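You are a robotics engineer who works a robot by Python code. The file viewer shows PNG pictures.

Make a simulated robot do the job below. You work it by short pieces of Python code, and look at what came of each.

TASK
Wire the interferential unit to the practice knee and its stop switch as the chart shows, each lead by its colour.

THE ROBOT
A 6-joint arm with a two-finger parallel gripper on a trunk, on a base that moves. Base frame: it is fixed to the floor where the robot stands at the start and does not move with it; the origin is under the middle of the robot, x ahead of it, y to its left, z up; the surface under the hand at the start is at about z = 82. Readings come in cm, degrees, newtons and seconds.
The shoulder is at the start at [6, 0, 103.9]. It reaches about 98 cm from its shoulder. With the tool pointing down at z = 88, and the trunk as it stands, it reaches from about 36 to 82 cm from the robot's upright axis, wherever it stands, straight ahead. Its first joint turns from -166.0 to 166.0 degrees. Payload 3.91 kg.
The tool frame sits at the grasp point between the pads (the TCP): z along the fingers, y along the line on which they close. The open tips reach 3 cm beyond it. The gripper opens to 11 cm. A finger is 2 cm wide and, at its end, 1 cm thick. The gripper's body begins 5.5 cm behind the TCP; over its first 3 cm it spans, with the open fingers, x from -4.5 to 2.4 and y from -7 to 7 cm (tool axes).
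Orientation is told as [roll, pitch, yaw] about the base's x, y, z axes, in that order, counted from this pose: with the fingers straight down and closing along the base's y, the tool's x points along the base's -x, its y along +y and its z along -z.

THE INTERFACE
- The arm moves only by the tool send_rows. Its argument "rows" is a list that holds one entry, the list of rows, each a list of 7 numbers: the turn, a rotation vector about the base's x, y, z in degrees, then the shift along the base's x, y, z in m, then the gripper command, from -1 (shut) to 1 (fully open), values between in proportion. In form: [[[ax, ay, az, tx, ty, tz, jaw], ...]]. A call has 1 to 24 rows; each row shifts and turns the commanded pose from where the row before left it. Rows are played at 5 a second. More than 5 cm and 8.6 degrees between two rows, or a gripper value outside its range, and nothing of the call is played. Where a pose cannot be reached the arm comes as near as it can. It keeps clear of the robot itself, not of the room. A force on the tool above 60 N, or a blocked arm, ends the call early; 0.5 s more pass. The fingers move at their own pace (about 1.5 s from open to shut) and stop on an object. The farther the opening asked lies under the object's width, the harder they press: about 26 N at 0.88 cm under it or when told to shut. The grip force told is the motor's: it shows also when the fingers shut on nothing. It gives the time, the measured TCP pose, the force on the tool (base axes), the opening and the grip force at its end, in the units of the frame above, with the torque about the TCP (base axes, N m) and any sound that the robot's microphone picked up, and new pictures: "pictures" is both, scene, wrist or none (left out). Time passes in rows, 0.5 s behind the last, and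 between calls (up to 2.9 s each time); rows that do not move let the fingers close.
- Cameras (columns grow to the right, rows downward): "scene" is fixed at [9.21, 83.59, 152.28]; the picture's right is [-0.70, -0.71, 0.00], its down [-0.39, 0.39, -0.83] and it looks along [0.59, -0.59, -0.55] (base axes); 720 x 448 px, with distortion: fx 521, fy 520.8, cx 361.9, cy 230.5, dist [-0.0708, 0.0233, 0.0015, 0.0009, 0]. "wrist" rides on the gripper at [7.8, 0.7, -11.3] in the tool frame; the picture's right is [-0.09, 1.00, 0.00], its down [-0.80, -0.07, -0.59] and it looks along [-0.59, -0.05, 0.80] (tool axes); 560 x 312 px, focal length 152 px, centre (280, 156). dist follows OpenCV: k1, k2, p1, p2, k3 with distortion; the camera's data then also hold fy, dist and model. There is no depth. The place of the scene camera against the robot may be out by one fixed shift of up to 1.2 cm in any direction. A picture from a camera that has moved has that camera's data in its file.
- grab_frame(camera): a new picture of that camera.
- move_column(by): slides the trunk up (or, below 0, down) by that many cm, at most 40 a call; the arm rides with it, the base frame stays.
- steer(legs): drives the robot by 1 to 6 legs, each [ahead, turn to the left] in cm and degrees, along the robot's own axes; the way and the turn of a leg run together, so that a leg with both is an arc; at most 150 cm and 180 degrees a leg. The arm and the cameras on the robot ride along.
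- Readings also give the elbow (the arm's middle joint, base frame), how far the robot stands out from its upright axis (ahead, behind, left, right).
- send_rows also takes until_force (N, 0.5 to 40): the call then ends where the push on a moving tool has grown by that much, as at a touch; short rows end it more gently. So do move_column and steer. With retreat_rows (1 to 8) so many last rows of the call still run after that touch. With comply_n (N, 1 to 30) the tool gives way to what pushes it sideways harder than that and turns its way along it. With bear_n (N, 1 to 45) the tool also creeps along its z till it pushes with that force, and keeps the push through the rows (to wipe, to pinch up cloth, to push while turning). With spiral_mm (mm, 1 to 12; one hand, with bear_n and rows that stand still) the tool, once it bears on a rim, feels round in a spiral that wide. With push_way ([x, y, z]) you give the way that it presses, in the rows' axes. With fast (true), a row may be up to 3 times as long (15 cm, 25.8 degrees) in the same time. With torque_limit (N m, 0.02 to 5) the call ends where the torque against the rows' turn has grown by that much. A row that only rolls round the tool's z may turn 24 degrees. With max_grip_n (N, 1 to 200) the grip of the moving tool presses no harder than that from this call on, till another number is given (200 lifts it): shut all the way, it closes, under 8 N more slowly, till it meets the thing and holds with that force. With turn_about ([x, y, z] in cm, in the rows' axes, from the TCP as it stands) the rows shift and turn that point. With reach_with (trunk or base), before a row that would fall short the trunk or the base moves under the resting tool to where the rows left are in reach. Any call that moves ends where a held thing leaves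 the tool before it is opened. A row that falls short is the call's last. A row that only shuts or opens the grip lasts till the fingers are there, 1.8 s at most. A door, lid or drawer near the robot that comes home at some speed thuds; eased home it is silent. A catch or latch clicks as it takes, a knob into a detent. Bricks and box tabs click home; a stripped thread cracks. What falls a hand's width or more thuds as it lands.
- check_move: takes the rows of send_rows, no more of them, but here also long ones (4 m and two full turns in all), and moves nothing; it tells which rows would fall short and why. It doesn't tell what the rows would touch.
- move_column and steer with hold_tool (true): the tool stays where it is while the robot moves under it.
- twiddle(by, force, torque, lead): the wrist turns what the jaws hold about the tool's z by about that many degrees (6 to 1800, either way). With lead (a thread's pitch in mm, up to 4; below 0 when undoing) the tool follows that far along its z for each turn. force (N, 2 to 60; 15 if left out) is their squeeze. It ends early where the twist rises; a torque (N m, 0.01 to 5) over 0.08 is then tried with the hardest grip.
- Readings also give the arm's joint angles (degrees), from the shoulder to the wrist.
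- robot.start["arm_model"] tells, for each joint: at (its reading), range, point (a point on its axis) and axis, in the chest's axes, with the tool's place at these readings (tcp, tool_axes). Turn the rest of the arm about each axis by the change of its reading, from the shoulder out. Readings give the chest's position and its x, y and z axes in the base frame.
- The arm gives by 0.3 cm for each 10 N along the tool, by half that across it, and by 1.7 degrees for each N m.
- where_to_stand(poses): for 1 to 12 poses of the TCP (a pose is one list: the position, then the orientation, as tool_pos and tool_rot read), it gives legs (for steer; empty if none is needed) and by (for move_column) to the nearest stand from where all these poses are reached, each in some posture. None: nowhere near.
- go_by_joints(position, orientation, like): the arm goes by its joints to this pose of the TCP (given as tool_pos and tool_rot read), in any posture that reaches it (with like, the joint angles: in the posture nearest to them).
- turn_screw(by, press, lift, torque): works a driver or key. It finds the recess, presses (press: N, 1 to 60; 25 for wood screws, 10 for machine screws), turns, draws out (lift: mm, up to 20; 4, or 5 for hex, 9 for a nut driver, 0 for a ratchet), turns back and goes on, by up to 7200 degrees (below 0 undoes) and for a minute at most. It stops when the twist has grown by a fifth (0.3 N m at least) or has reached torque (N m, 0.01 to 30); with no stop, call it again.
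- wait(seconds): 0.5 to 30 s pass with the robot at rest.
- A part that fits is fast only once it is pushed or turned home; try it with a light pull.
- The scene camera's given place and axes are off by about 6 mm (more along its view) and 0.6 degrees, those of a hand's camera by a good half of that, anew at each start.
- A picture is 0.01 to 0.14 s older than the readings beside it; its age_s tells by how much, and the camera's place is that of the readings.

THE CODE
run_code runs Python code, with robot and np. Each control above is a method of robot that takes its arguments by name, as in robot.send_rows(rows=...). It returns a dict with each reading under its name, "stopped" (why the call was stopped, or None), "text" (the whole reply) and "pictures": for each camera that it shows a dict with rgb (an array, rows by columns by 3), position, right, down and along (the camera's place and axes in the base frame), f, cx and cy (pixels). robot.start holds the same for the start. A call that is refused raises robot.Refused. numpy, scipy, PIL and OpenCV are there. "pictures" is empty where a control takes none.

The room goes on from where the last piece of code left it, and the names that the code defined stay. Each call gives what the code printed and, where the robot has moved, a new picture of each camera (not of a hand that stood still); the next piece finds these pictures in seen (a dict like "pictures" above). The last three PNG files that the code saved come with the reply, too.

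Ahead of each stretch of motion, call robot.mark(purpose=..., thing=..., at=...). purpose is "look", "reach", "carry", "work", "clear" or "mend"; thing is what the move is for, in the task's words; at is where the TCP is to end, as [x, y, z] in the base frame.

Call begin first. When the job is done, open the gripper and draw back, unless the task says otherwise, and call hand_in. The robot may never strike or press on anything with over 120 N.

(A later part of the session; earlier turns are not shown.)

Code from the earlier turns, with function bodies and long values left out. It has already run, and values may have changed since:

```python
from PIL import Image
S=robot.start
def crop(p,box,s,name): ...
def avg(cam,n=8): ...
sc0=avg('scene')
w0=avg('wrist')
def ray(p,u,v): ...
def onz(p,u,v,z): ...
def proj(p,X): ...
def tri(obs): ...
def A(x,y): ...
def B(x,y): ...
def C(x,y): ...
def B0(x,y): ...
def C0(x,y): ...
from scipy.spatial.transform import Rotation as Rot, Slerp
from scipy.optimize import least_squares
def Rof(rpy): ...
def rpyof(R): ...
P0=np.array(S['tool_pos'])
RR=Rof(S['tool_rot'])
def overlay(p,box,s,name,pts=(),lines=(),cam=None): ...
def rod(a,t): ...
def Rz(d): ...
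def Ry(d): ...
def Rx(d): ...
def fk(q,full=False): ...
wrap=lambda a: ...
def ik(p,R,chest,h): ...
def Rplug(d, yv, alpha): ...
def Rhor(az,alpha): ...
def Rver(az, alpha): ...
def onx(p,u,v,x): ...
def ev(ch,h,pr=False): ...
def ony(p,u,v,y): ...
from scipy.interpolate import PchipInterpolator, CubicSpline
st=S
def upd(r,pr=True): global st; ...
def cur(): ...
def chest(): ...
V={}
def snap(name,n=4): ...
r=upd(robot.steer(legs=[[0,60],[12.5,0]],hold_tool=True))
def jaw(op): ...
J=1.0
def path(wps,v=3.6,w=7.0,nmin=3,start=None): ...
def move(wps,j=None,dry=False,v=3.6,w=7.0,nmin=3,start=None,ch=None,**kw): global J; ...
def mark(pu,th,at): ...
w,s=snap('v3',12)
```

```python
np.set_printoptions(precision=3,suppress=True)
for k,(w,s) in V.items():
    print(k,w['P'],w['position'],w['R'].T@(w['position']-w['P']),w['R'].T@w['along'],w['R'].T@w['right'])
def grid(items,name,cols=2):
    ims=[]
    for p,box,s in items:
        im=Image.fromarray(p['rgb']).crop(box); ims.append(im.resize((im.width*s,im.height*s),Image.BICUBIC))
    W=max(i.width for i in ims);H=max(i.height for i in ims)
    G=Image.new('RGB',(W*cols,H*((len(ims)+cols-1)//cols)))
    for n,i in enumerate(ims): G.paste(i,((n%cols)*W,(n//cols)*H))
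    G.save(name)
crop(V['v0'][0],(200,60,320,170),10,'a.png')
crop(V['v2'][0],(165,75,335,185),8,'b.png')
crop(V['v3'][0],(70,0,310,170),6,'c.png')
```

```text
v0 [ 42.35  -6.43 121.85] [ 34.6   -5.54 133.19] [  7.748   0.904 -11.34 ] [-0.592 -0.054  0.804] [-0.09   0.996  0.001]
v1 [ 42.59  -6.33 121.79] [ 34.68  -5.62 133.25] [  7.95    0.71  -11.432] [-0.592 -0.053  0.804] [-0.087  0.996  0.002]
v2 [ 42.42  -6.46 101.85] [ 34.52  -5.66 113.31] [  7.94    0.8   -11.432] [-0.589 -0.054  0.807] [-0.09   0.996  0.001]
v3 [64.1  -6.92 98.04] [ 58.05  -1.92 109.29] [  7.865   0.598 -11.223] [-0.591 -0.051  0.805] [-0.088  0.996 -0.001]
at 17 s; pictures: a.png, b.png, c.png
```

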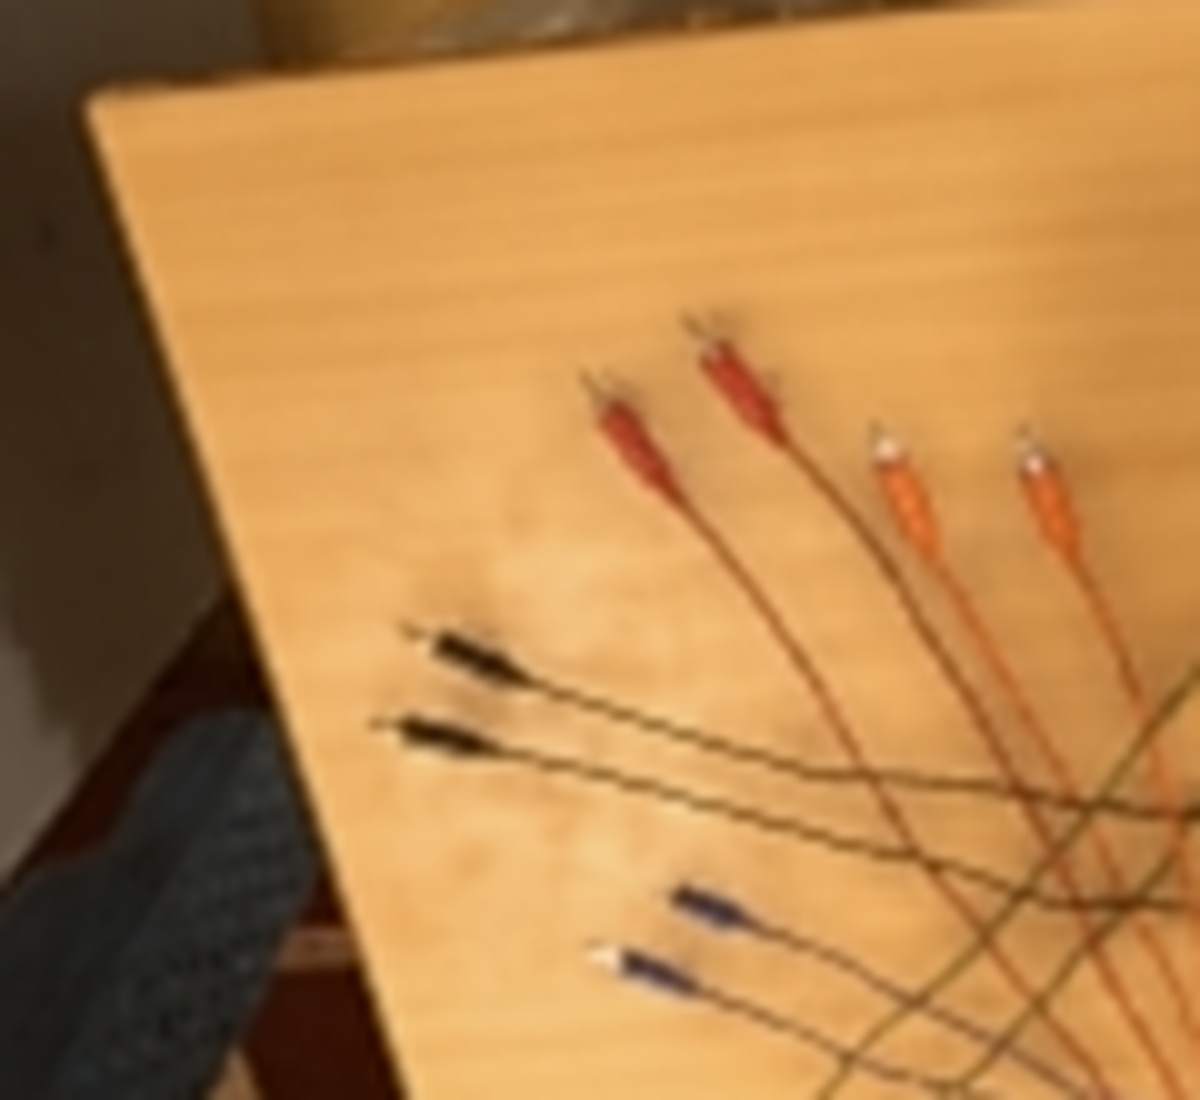

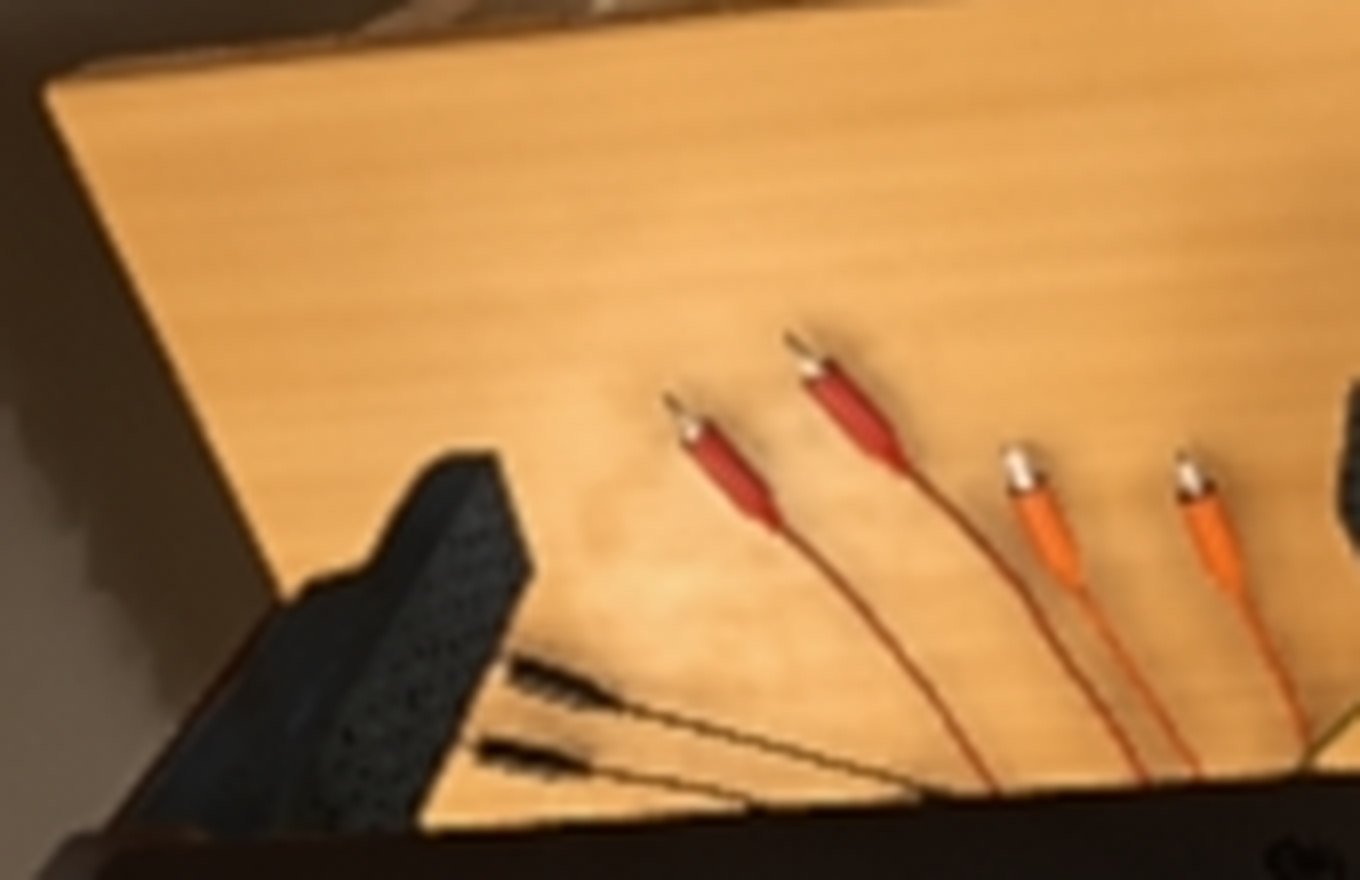

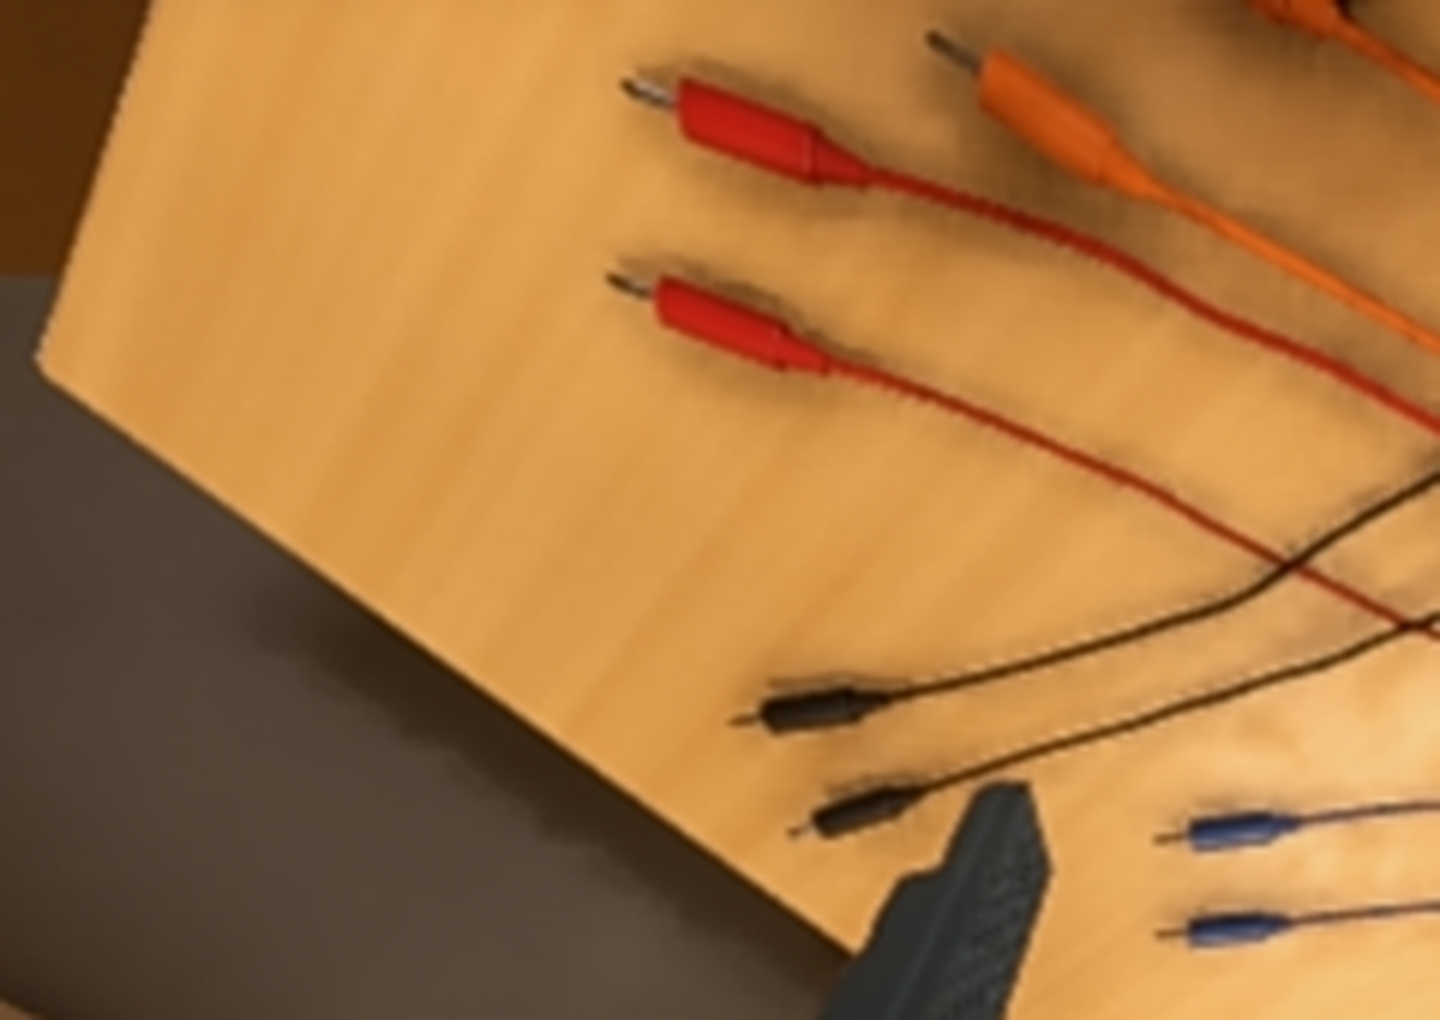

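```python
OBS=[]; TOBS=[]
def add(view,cam,box,s,d,sig=0.5):
    for k,(x,y) in d.items(): OBS.append((view,cam,k,box[0]+x/s,box[1]+y/s,sig))
add('v0',0,(200,60),10,{'r1t':(584,373),'r1f':(610,408),'r1r':(679,503),'r2t':(683,315),'r2f':(712,349),'r2r':(785,443),'o1t':(877,425),'o1f':(891,463),'o1r':(935,560),'o2t':(1023,432),'o2f':(1037,474),'o2r':(1076,566),'k2t':(402,628),'k2f':(437,643),'k2r':(530,681),'k1t':(372,721),'k1f':(401,729),'k1r':(495,749),'b2f':(673,893),'b2r':(755,921),'b1f':(620,962),'b1r':(700,991),'tc':(86,100)})
add('v2',0,(165,75),8,{'r1t':(666,395),'r1f':(697,432),'r1r':(780,528),'r2t':(787,333),'r2f':(820,372),'r2r':(908,471),'o1t':(1007,444),'o1f':(1028,488),'o1r':(1080,590),'o2t':(1182,452),'o2f':(1197,497),'o2r':(1240,600),'k2f':(512,668),'k2r':(622,706),'k1f':(477,749),'k1r':(590,769),'tc':(42,90)})
add('v3',0,(70,0),6,{'r1t':(607,275),'r1f':(660,296),'r1r':(828,364),'r2t':(623,83),'r2f':(681,103),'r2r':(870,174),'o1t':(928,34),'o1f':(985,71),'o1r':(1152,189),'k2t':(730,721),'k2f':(763,717),'k2r':(892,697),'k1t':(789,834),'k1f':(817,826),'k1r':(924,792),'b2t':(1156,839),'b2f':(1189,835),'b2r':(1302,821),'b1t':(1157,934),'b1f':(1189,932),'b1r':(1293,922),'tc':(33,365)})
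add('v0',1,(440,190),12,{'r1t':(1252,624),'r1f':(1180,612),'r1r':(980,580),'r2t':(1226,733),'r2f':(1155,723),'r2r':(950,697),'o1t':(888,772),'o1f':(815,756),'o1r':(620,712),'k2t':(1090,298),'k2f':(1045,308),'k2r':(865,333),'k1t':(1000,203),'k1f':(957,214),'k1r':(795,254),'b2t':(428,217),'b2f':(372,225),'b2r':(195,247),'b1t':(392,120),'b1f':(337,125),'b1r':(165,142)})
add('v0',1,(480,200),5,{'tc':(627,186)})
add('v0',1,(90,210),5,{'e3':(311,507),'e1':(201,430),'e4':(718,244),'e2':(610,183)},0.3)
add('v0',0,(340,40),6,{'e3':(998,768),'e1':(932,843),'e4':(647,822),'e2':(607,888),'uFL':(1098,155),'uFR':(218,232),'uBL':(792,578)},0.7)
add('v0',1,(280,210),5,{'uFL':(472,757),'uFR':(1097,275),'uBL':(80,462)},0.9)
add('v0',1,(280,210),5,{'B+':(801,665),'B-':(912,572),'ST':(1014,486),'sFR':(1050,279),'sBR':(826,160),'sBL':(247,543)},0.4)
add('v0',0,(340,40),6,{'sFR':(248,265),'sBR':(181,497),'sBL':(860,443)})
add('v2',0,(140,0),3,{'ST':(887,273),'B-':(1009,262),'B+':(1132,252.5),'sFR':(974,355),'sBR':(862,523),'uFR':(955,327)},0.6)
Rct=np.mean([w['R'].T@np.stack([w['right'],w['down'],w['along']],1) for w,s in V.values()],0); Rct=Rot.from_matrix(Rct).as_matrix(); pct=np.array([7.82,0.72,-11.32])
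Rs0=Rot.from_matrix(np.stack([sc0['right'],sc0['down'],sc0['along']],1)).as_matrix()
rv=lambda a:Rot.from_rotvec(np.radians(a)).as_matrix()
def toolpose(w):
    Rc=Rot.from_matrix(np.stack([w['right'],w['down'],w['along']],1)).as_matrix()@Rct.T
    R=Rot.from_matrix([Rc,w['R']]).mean().as_matrix(); return (w['P']+w['position']-R@pct)/2,R
CAL=np.zeros(12); CAL[8]=-2.5; DV={}; PT={}
def mkcam(base,p,R):
    c=dict(base); c.update(position=p,right=R[:,0],down=R[:,1],along=R[:,2]); return c
TP={}
def vpose(view,dv=None):
    w=V[view][0]
    if 'tp' not in w: w['tp']=toolpose(w)
    p,R=w['tp']; dv=DV.get(view,np.zeros(6)) if dv is None else dv
    return p+dv[:3],rv(dv[3:])@R
def cam(view,i=0,cal=None,dv=None):
    cal=CAL if cal is None else cal
    if i==1: return mkcam(V[view][1],sc0['position']+cal[6:9],Rs0@rv(cal[9:12]))
    p,R=vpose(view,dv); return mkcam(V[view][0],p+R@(pct+cal[:3]),R@Rct@rv(cal[3:6]))
def pj(c,X):
    X=np.asarray(X,float)-c['position']; z=X@c['along']; x=X@c['right']/z; y=X@c['down']/z
    if 'dist' in c:
        k1,k2,p1,p2,_=c['dist']; r2=x*x+y*y; g=1+k1*r2+k2*r2*r2; x,y=x*g+2*p1*x*y+p2*(r2+2*x*x),y*g+p1*(r2+2*y*y)+2*p2*x*y
    return np.stack([c['f']*x+c['cx'],c.get('fy',c['f'])*y+c['cy']],-1)
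EXTRA=[]
def BA(show=()):
    global CAL
    views=sorted({o[0] for o in OBS}); names=sorted({o[2] for o in OBS if sum(q[2]==o[2] for q in OBS)>1})
    ob=[o for o in OBS if o[2] in names]
    for n in names:
        if n not in PT: PT[n]=np.array([0,0,3.]) if n[0]=='@' else tri([(cam(o[0],o[1]),o[3],o[4]) for o in ob if o[2]==n])[0]
    x0=np.r_[CAL,np.ravel([DV.get(v,np.zeros(6)) for v in views]),np.ravel([PT[n] for n in names])]
    nv=len(views)
    def un(x): return x[:12],dict(zip(views,x[12:12+6*nv].reshape(-1,6))),dict(zip(names,x[12+6*nv:].reshape(-1,3)))
    def f(x):
        cal,dv,pt=un(x); cs={v:cam(v,0,cal,dv[v]) for v in views}; s=cam('v0',1,cal); ps={v:vpose(v,dv[v]) for v in views}
        r=[(pj(s if o[1] else cs[o[0]],ps[o[0]][0]+ps[o[0]][1]@pt[o[2]] if o[2][0]=='@' else pt[o[2]])-o[3:5])/o[5] for o in ob]
        return np.concatenate([np.ravel(r),cal/np.repeat([.25,.3,1.5,.7],3),x[12:12+6*nv]/np.tile(np.repeat([.05,.08],3),nv)]+[np.ravel(e(cal,pt)) for e in EXTRA])
    res=least_squares(f,x0,loss='soft_l1',f_scale=2)
    CAL,dv,pt=un(res.x); DV.update(dv); PT.update(pt)
    sd=np.sqrt(np.diag(np.linalg.pinv(res.jac.T@res.jac))); sc_,_,sp=un(sd)
    print('cal',CAL,'\nsd',sc_,'rms',np.sqrt(np.mean(res.fun[:2*len(ob)]**2)))
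    for o,r in zip(ob,res.fun[:2*len(ob)].reshape(-1,2)):
        if np.abs(r).max()>2.2: print('outlier',o[:3],r*o[5])
    for n in (names if show=='all' else show): print(n,pt[n],sp[n])
BA('all')
```

```text
cal [ 0.059 -0.099 -0.032 -0.153 -0.064  0.013 -0.141  0.733 -1.291 -0.733
  0.412 -0.226] 
sd [0.18  0.189 0.248 0.18  0.183 0.231 0.545 0.642 0.566 0.271 0.233 0.279] rms 0.402536064974784
outlier ('v0', 1, 'o1r') [-1.101 -0.518]
B+ [43.056 31.535 86.731] [0.29  0.324 0.317]
B- [43.018 25.33  86.768] [0.269 0.298 0.31 ]
ST [43.034 19.081 86.763] [0.249 0.272 0.306]
b1f [ 71.319 -16.641  82.387] [0.241 0.25  0.426]
b1r [ 73.512 -13.534  82.232] [0.254 0.236 0.421]
b1t [ 70.596 -17.633  82.369] [0.264 0.313 0.474]
b2f [ 68.403 -13.945  82.242] [0.214 0.222 0.403]
b2r [ 70.557 -10.756  82.027] [0.231 0.217 0.408]
b2t [ 67.699 -14.85   82.387] [0.222 0.257 0.43 ]
e1 [80.026 66.41  95.127] [0.492 0.483 0.422]
e2 [82.54  49.514 95.192] [0.444 0.408 0.403]
e3 [74.02  65.501 95.2  ] [0.467 0.471 0.407]
e4 [76.67  48.697 95.174] [0.417 0.395 0.387]
k1f [ 59.952 -23.082  82.454] [0.166 0.196 0.354]
k1r [ 61.581 -19.711  81.995] [0.174 0.195 0.361]
k1t [ 59.518 -24.063  82.502] [0.164 0.239 0.375]
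k2f [ 56.632 -20.911  82.586] [0.158 0.184 0.34 ]
k2r [ 58.849 -17.832  82.086] [0.168 0.188 0.353]
k2t [ 56.068 -21.919  82.565] [0.156 0.21  0.354]
o1f [51.61  -4.293 82.44 ] [0.182 0.185 0.313]
o1r [55.291 -2.949 82.243] [0.186 0.19  0.326]
o1t [50.39  -4.801 82.309] [0.181 0.184 0.31 ]
o2f [52.721  0.641 81.899] [0.52  0.272 0.997]
o2r [55.553  1.796 83.252] [0.53  0.277 0.862]
o2t [51.348  0.199 81.639] [0.509 0.27  1.054]
r1f [ 49.1   -13.384  82.44 ] [0.164 0.168 0.313]
r1r [ 52.484 -11.586  82.289] [0.166 0.172 0.32 ]
r1t [ 48.    -14.054  82.313] [0.163 0.168 0.312]
r2f [47.617 -9.774 82.427] [0.171 0.174 0.308]
r2r [50.925 -7.714 82.248] [0.175 0.178 0.313]
r2t [ 46.556 -10.513  82.284] [0.171 0.173 0.307]
sBL [54.18  46.096 94.441] [0.346 0.362 0.343]
sBR [54.149 17.062 94.596] [0.24  0.251 0.296]
sFR [44.258 17.085 94.59 ] [0.235 0.255 0.288]
tc [ 39.088 -27.513  81.649] [0.157 0.168 0.321]
uBL [60.83  47.421 94.415] [0.378 0.387 0.372]
uFL [43.333 47.251 94.326] [0.35  0.382 0.348]
uFR [43.025 15.69  94.517] [0.236 0.267 0.3  ]
at 17 s; pictures: none, as the robot has not moved
```

```python
ZT=81.7
def grasp_pose(f,az,alpha,h0=0.1,lead=0.42,zt=None):
    R=Rhor(az,alpha); d=Rz(az)@[1,0,0]
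    cs=[R@[x,0,3] for x in (1,-1)]
    p=np.array(f,float)-d*(max(c@d for c in cs)+lead); p[2]=(ZT if zt is None else zt)+h0-min(c[2] for c in cs)
    return p,R
def azof(a,b): return np.degrees(np.arctan2(*(b-a)[1::-1]))
az=azof(PT['o1r'],PT['o1t']); print(az)
p,R=grasp_pose(PT['o1f'],az,-70); print(p)
mark('reach','orange lead, plug for the unit',p)
move([(p+[0,0,3],R)],j=jaw(2.8)); w,s=snap('v4')
crop(w,(190,50,370,180),7,'a.png'); crop(s,(440,170,560,270),10,'b.png')
```

```text
-159.29890270046937
[53.841 -3.45  84.961]
rows 20 min margin 26.4
stop: None | pos [53.77, -3.5, 88.1] rot [0.2, -20.2, -159.1] F [0.6, -0.1, 0.2] M [0.0, -0.01, 0.02] open 2.79 0.1 q [77.5, 21.9, 0.0, 93.2, -12.8, 81.0, 144.7] chest [6.54, 10.66, 83.83] {"joints allow a turn about the tool's z of": [20.0, -310.0]}
err [-0.071 -0.05   0.139] [-0.247  0.12   0.268]
at 21 s; pictures: scene, wrist, a.png, b.png
```

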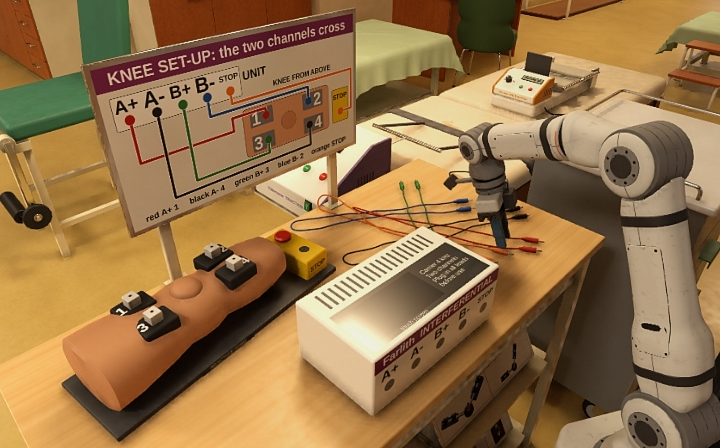

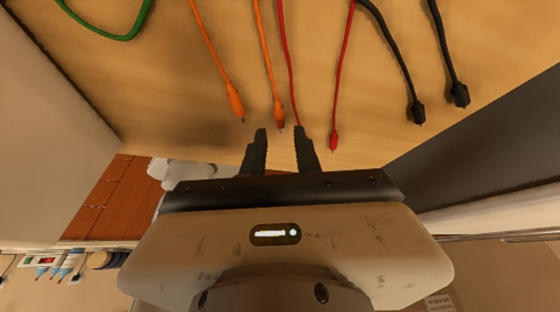

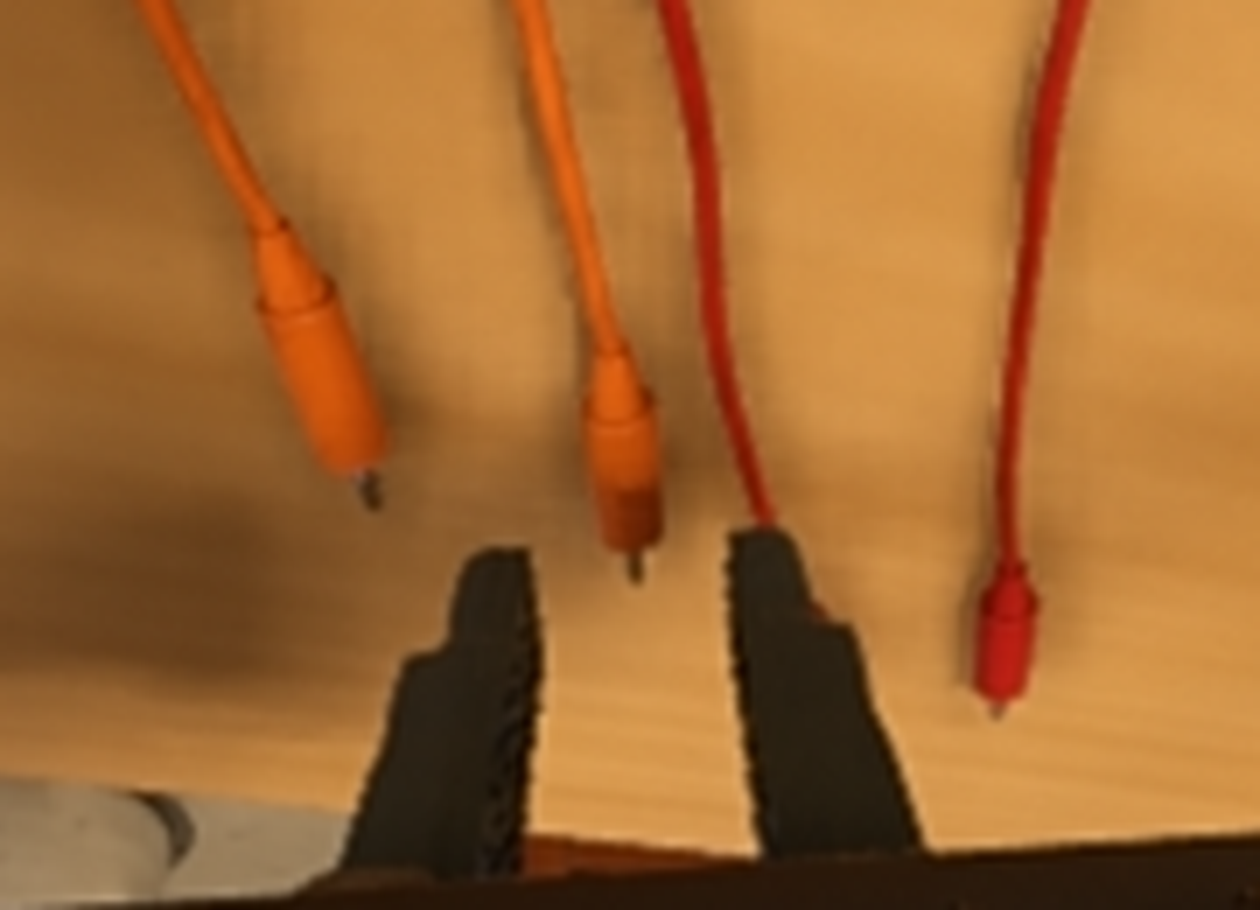

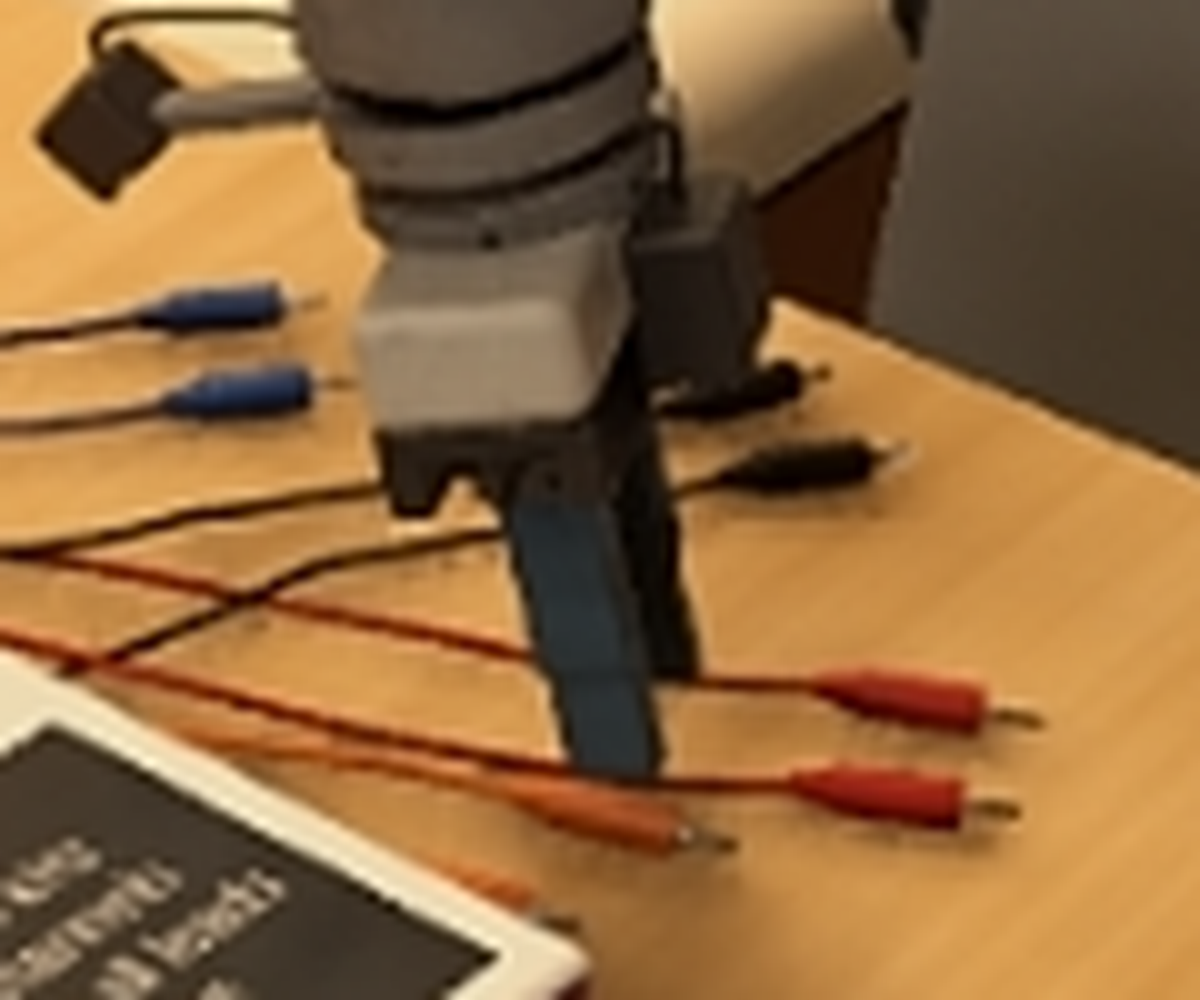

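```python
add('v4',0,(190,50),7,{'o1t':(637,583),'o1r':(608,355),'o2t':(376,509),'o2r':(270,235),'r1t':(996,717),'r1r':(1011,573)})
add('v4',0,(190,50),7,{'o1f':(632,532),'o2f':(357,450),'r1f':(1000,690)},0.8)
BA(['o1t','o1f','o1r','o2t','o2f','o2r','r1t','r1f','r1r','tc','ST'])
c=cam('v4'); p4,R4=vpose('v4')
for xy in [(715,340),(728,420),(748,475),(765,520)]: print(R4.T@(onz(c,190+xy[0]/7,50+xy[1]/7,82.0)-p4))
for n in ('o1t','o1f','o1r'): print(R4.T@(PT[n]-p4))
def fingers(p,R,op):
    h=op/2; return [[p+R@a for a in L] for s in (1,-1) for L in ([(1,s*h,0),(1,s*h,3),(-1,s*h,3),(-1,s*h,0)],[(1,s*h,3),(1,s*(h+1),3),(1,s*(h+1),0)])]
overlay(V['v4'][0],(240,90,330,180),12,'a.png',pts=[PT[n] for n in ('o1t','o1f','o1r')],lines=fingers(p4,R4,2.79),cam=c)
overlay(V['v4'][1],(480,215,540,265),16,'b.png',pts=[PT[n] for n in ('o1t','o1f','o1r')],lines=fingers(p4,R4,2.79),cam=cam('v4',1))
```

```text
cal [ 0.26  -0.085 -0.106 -0.187  0.028 -0.135 -0.625  0.711 -1.24  -0.702
  0.26  -0.316] 
sd [0.096 0.089 0.247 0.169 0.153 0.194 0.423 0.498 0.536 0.264 0.205 0.248] rms 0.418844219578072
o1t [50.224 -4.727 82.382] [0.094 0.059 0.276]
o1f [51.45  -4.226 82.453] [0.094 0.063 0.281]
o1r [55.084 -2.839 82.46 ] [0.091 0.06  0.283]
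o2t [50.884  0.205 82.324] [0.115 0.071 0.28 ]
o2f [52.284  0.627 82.482] [0.118 0.082 0.289]
o2r [55.797  2.002 82.621] [0.111 0.074 0.289]
r1t [ 47.865 -14.009  82.383] [0.092 0.079 0.277]
r1f [ 48.964 -13.337  82.513] [0.092 0.081 0.281]
r1r [ 52.332 -11.506  82.425] [0.086 0.074 0.279]
tc [ 38.988 -27.487  81.733] [0.114 0.122 0.29 ]
ST [42.789 19.132 86.834] [0.147 0.131 0.289]
[3.21  1.488 5.32 ]
[1.751 1.679 5.858]
[0.586 2.021 6.288]
[-0.473  2.344  6.679]
[-1.557 -0.087  6.662]
[-0.339 -0.115  6.138]
[ 3.309 -0.108  4.787]
at 21 s; pictures: a.png, b.png
```

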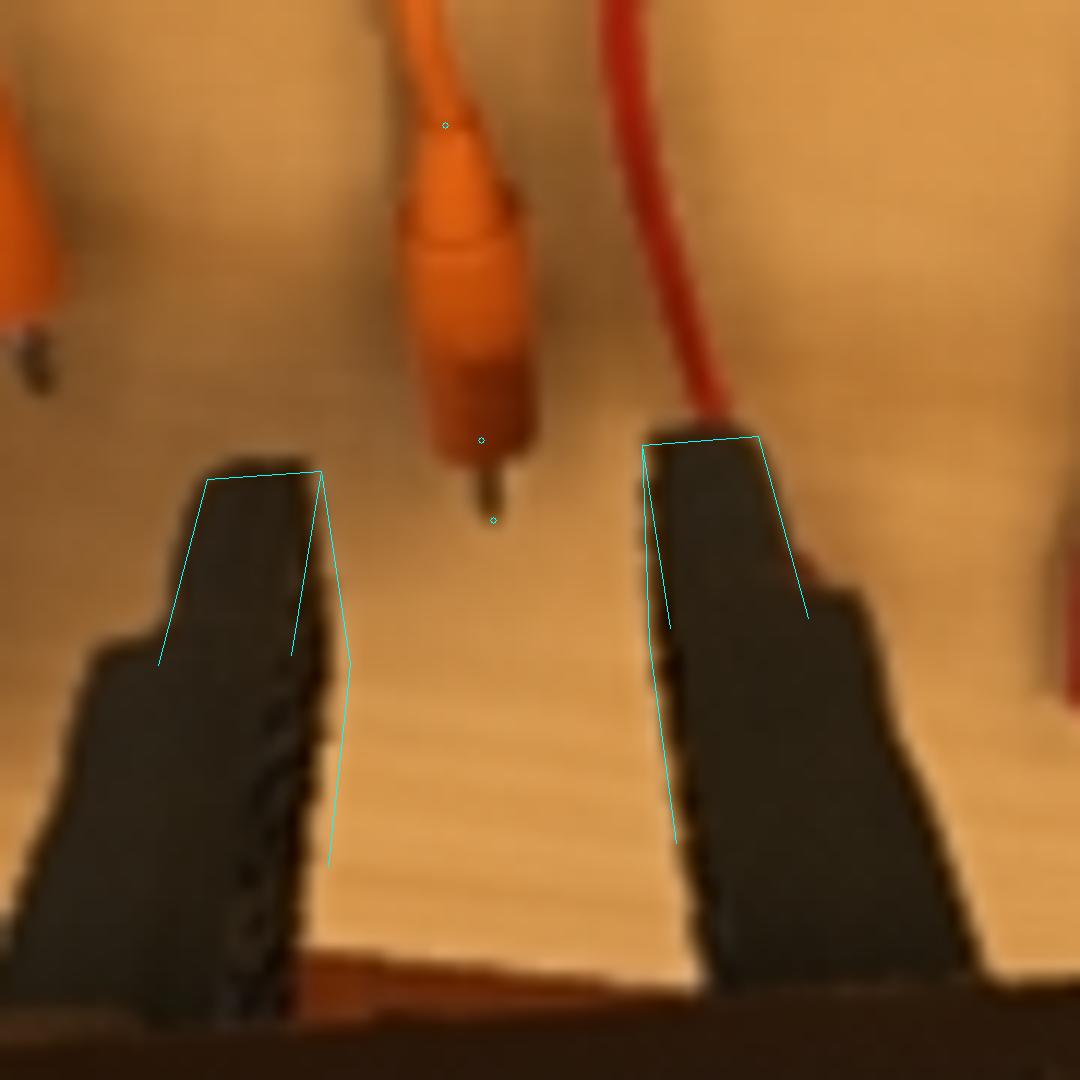

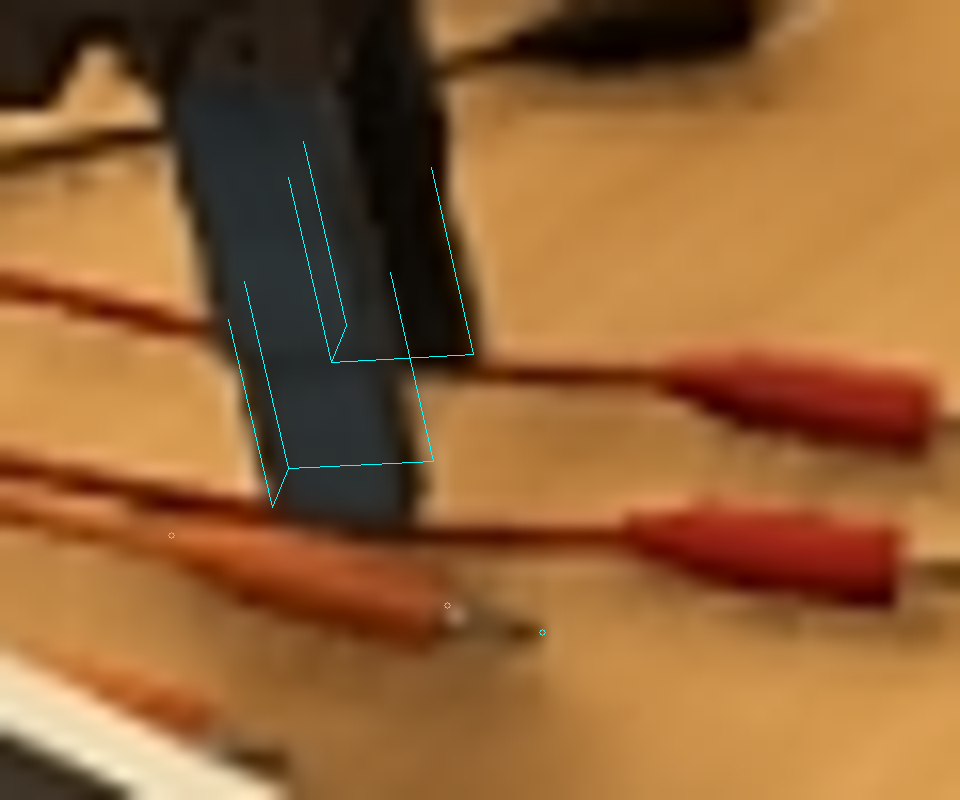

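```python
def camtool(cal=None):
    cal=CAL if cal is None else cal; return mkcam(w0,pct+cal[:3],Rct@rv(cal[3:6]))
EXTRA.append(lambda cal,pt:(pj(camtool(cal),[1,0,3])-[280.0,127.0])/[0.3,0.5])
BA(['o1t','o1f','o1r','tc','ST'])
ZT=81.9
az=azof(PT['o1r'],PT['o1t']); p,R=grasp_pose(PT['o1f'],az,-70); print(az,p)
def est(view): return vpose(view)
mark('reach','orange lead, plug for the unit',p)
move([(p+[0,0,0.35],R)],j=jaw(1.8),start=est('v4'),v=0.9)
def rel(d,n=1,j=None,rot=(0,0,0),extra=(),**kw):
    global J
    J=J if j is None else j
    rows=[[*[float(a)/n for a in rot],*[float(a)/100/n for a in d],J] for i in range(n)]+[[0,0,0,*[float(a)/100 for a in e],J] for e in extra]
    return upd(robot.send_rows(rows=[rows],**kw))
r=rel([0,0,-0.8],10,until_force=3); print(r['text'])
w,s=snap('v5'); print(vpose('v5'))
crop(w,(240,90,330,180),12,'a.png'); crop(s,(480,220,540,270),16,'b.png')
```

```text
cal [ 0.218 -0.08  -0.27  -0.18   0.016 -0.105 -0.523  0.696 -1.094 -0.699
  0.287 -0.29 ] 
sd [0.077 0.052 0.124 0.164 0.131 0.183 0.398 0.495 0.5   0.257 0.2   0.241] rms 0.41933569704784673
o1t [50.259 -4.727 82.559] [0.076 0.059 0.139]
o1f [51.484 -4.227 82.629] [0.076 0.063 0.152]
o1r [55.117 -2.842 82.638] [0.075 0.059 0.146]
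tc [ 39.013 -27.472  81.905] [0.104 0.12  0.157]
ST [42.841 19.129 87.011] [0.126 0.131 0.177]
-158.791029353886 [53.708 -3.364 85.161]
rows 5 min margin 26.8
stop: None | pos [53.8, -3.41, 85.46] rot [-0.1, -19.8, -159.0] F [-0.2, 0.0, 1.3] M [-0.04, 0.02, -0.01] open 1.97 0.0 q [77.6, 23.0, 0.0, 95.6, -12.6, 77.2, 145.3] chest [6.54, 10.66, 83.83] {"joints allow a turn about the tool's z of": [20.0, -310.0]}
err [ 0.092 -0.046 -0.051] [ 0.16  -0.153 -0.243]
stop: stopped in row 4: the force on the tool changed by as much as was asked; the commanded pose now lies on the row's line, as far along as the tool got | pos [53.79, -3.4, 85.44] rot [0.0, -19.8, -159.0] F [-0.3, -0.3, 2.4] M [-0.05, 0.0, 0.01] open 1.97 0.1 q [77.6, 23.0, 0.0, 95.6, -12.6, 77.2, 145.3] chest [6.53, 10.66, 83.82] {"joints allow a turn about the tool's z of": [20.0, -310.0], 'stopped in row 4': "the force on the tool changed by as much as was asked; the commanded pose now lies on the row's line, as far along as the tool got"}
clock: 23.7
tool_pos: [53.79, -3.4, 85.44]
tool_rot: [0.0, -19.8, -159.0]
contact_force: [-0.3, -0.3, 2.4]
moment: [-0.05, 0.0, 0.01]
opening: 1.97
grip_force: 0.1
joint angles: [77.6, 23.0, 0.0, 95.6, -12.6, 77.2, 145.3]
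elbow: [27.7, 9.75, 118.98]
joints allow a turn about the tool's z of: [20.0, -310.0]
trunk travel left (down, up): [-26.3, 34.7]
robot x, y, heading: [6.94, 10.35, 59.4]
stands out: [26.0, 26.0, 26.3, 58.1]
chest position: [6.53, 10.66, 83.82]
chest axes: [[0.5098, 0.8603, 0.0], [-0.8603, 0.5098, -0.0001], [-0.0001, 0.0, 1.0]]
stopped in row 4: the force on the tool changed by as much as was asked; the commanded pose now lies on the row's line, as far along as the tool got
(array([53.706, -3.329, 85.42 ]), array([[ 0.878,  0.358, -0.316],
       [ 0.337, -0.934, -0.121],
       [-0.339,  0.   , -0.941]]))
at 24 s; pictures: scene, wrist, a.png, b.png
```

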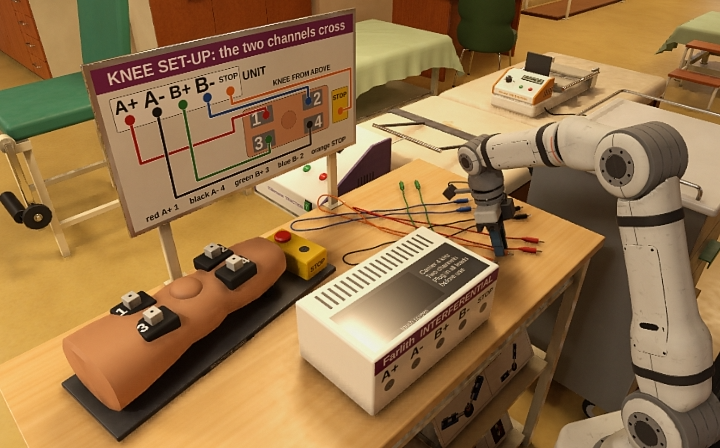

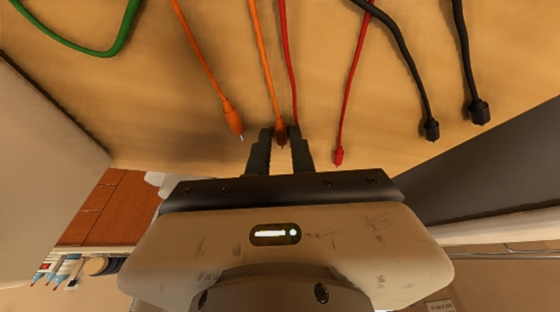

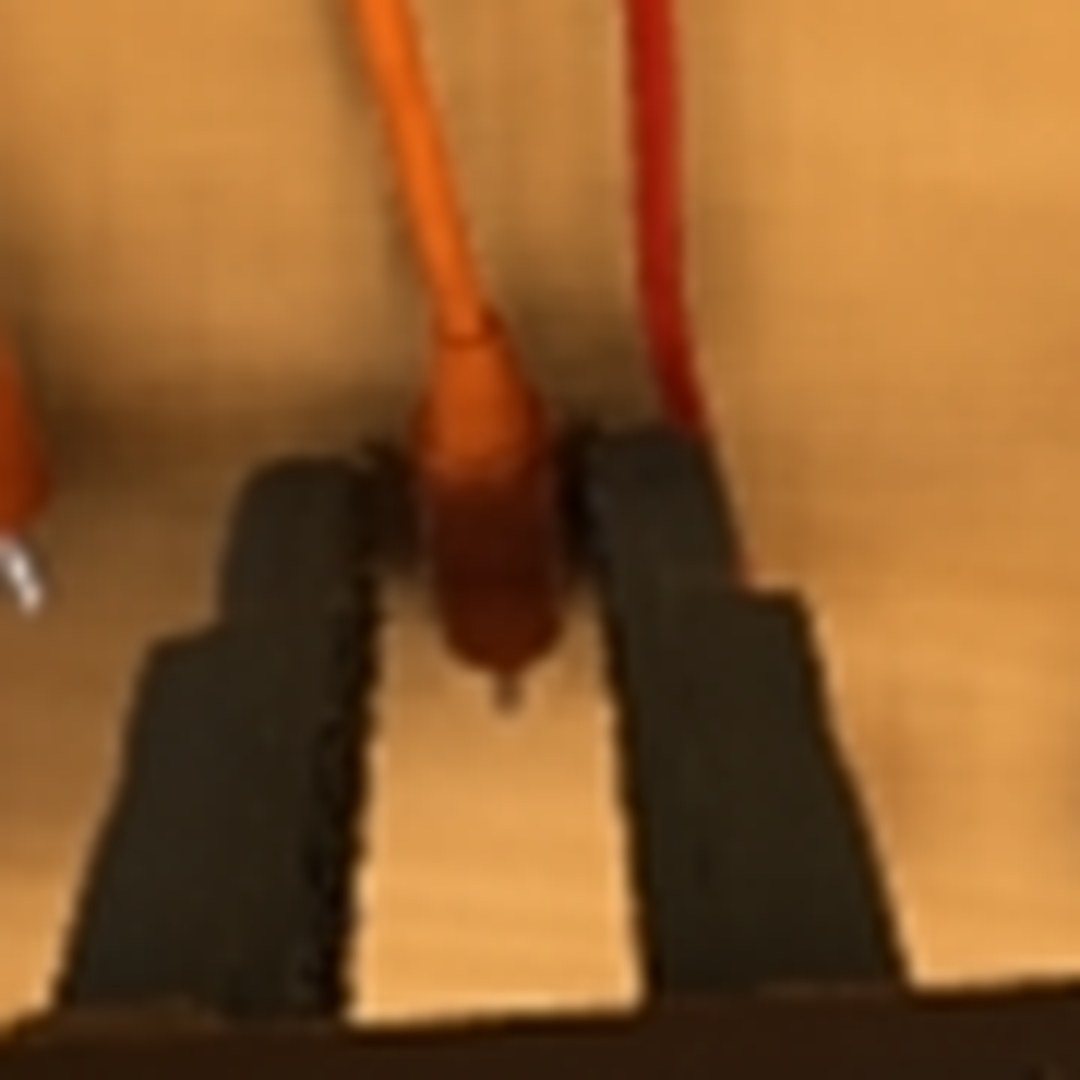

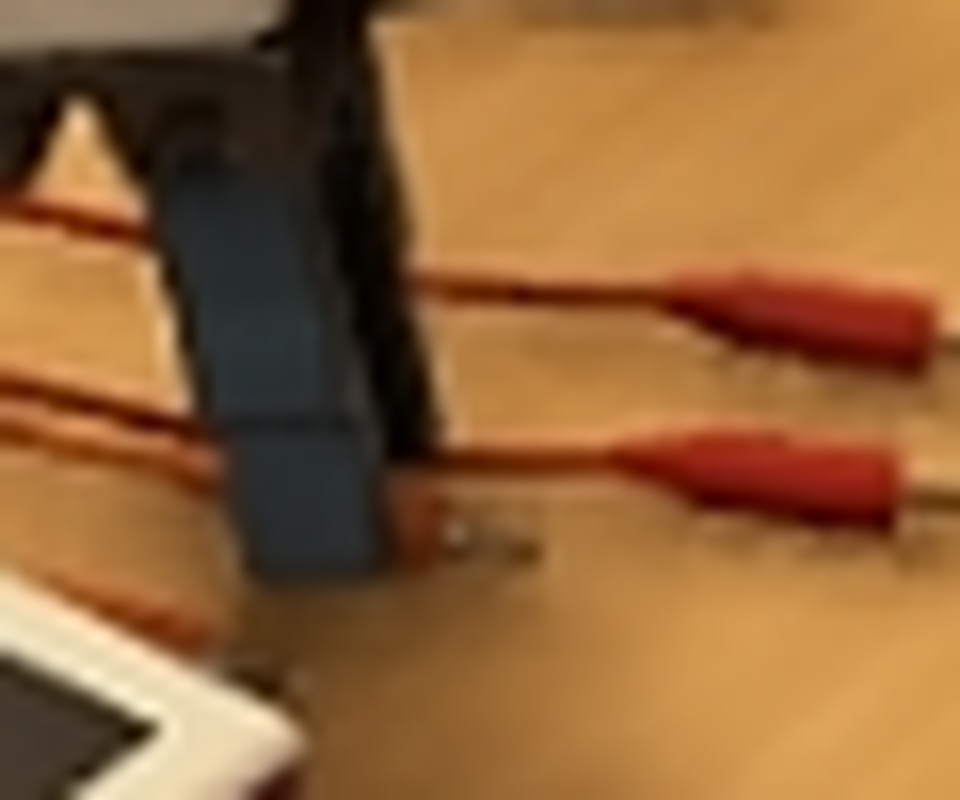

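```python
r=rel([0,0,0.06],2,j=jaw(1.45))
r=rel([0,0,-0.6],8,until_force=3)
w,s=snap('v6'); print(vpose('v6'))
crop(w,(240,90,330,180),12,'a.png'); crop(s,(480,220,540,270),16,'b.png')
```

```text
stop: None | pos [53.81, -3.44, 85.47] rot [-0.3, -19.9, -158.9] F [-0.2, 0.1, 0.2] M [-0.05, -0.03, -0.01] open 1.48 0.4 q [77.7, 23.3, 0.0, 95.3, -12.5, 77.7, 145.0] chest [6.54, 10.66, 83.83] {"joints allow a turn about the tool's z of": [20.0, -310.0]}
stop: stopped in row 4: the force on the tool changed by as much as was asked; the commanded pose now lies on the row's line, as far along as the tool got | pos [53.81, -3.46, 85.45] rot [-0.3, -19.9, -158.9] F [-1.0, 1.3, 2.3] M [-0.02, -0.02, 0.0] open 1.47 0.0 q [77.7, 23.3, 0.0, 95.3, -12.4, 77.7, 145.0] chest [6.53, 10.66, 83.82] {"joints allow a turn about the tool's z of": [20.0, -310.0], 'stopped in row 4': "the force on the tool changed by as much as was asked; the commanded pose now lies on the row's line, as far along as the tool got"}
(array([53.77 , -3.405, 85.389]), array([[ 0.877,  0.358, -0.32 ],
       [ 0.339, -0.934, -0.117],
       [-0.341, -0.006, -0.94 ]]))
at 26 s; pictures: scene, wrist, a.png, b.png
```

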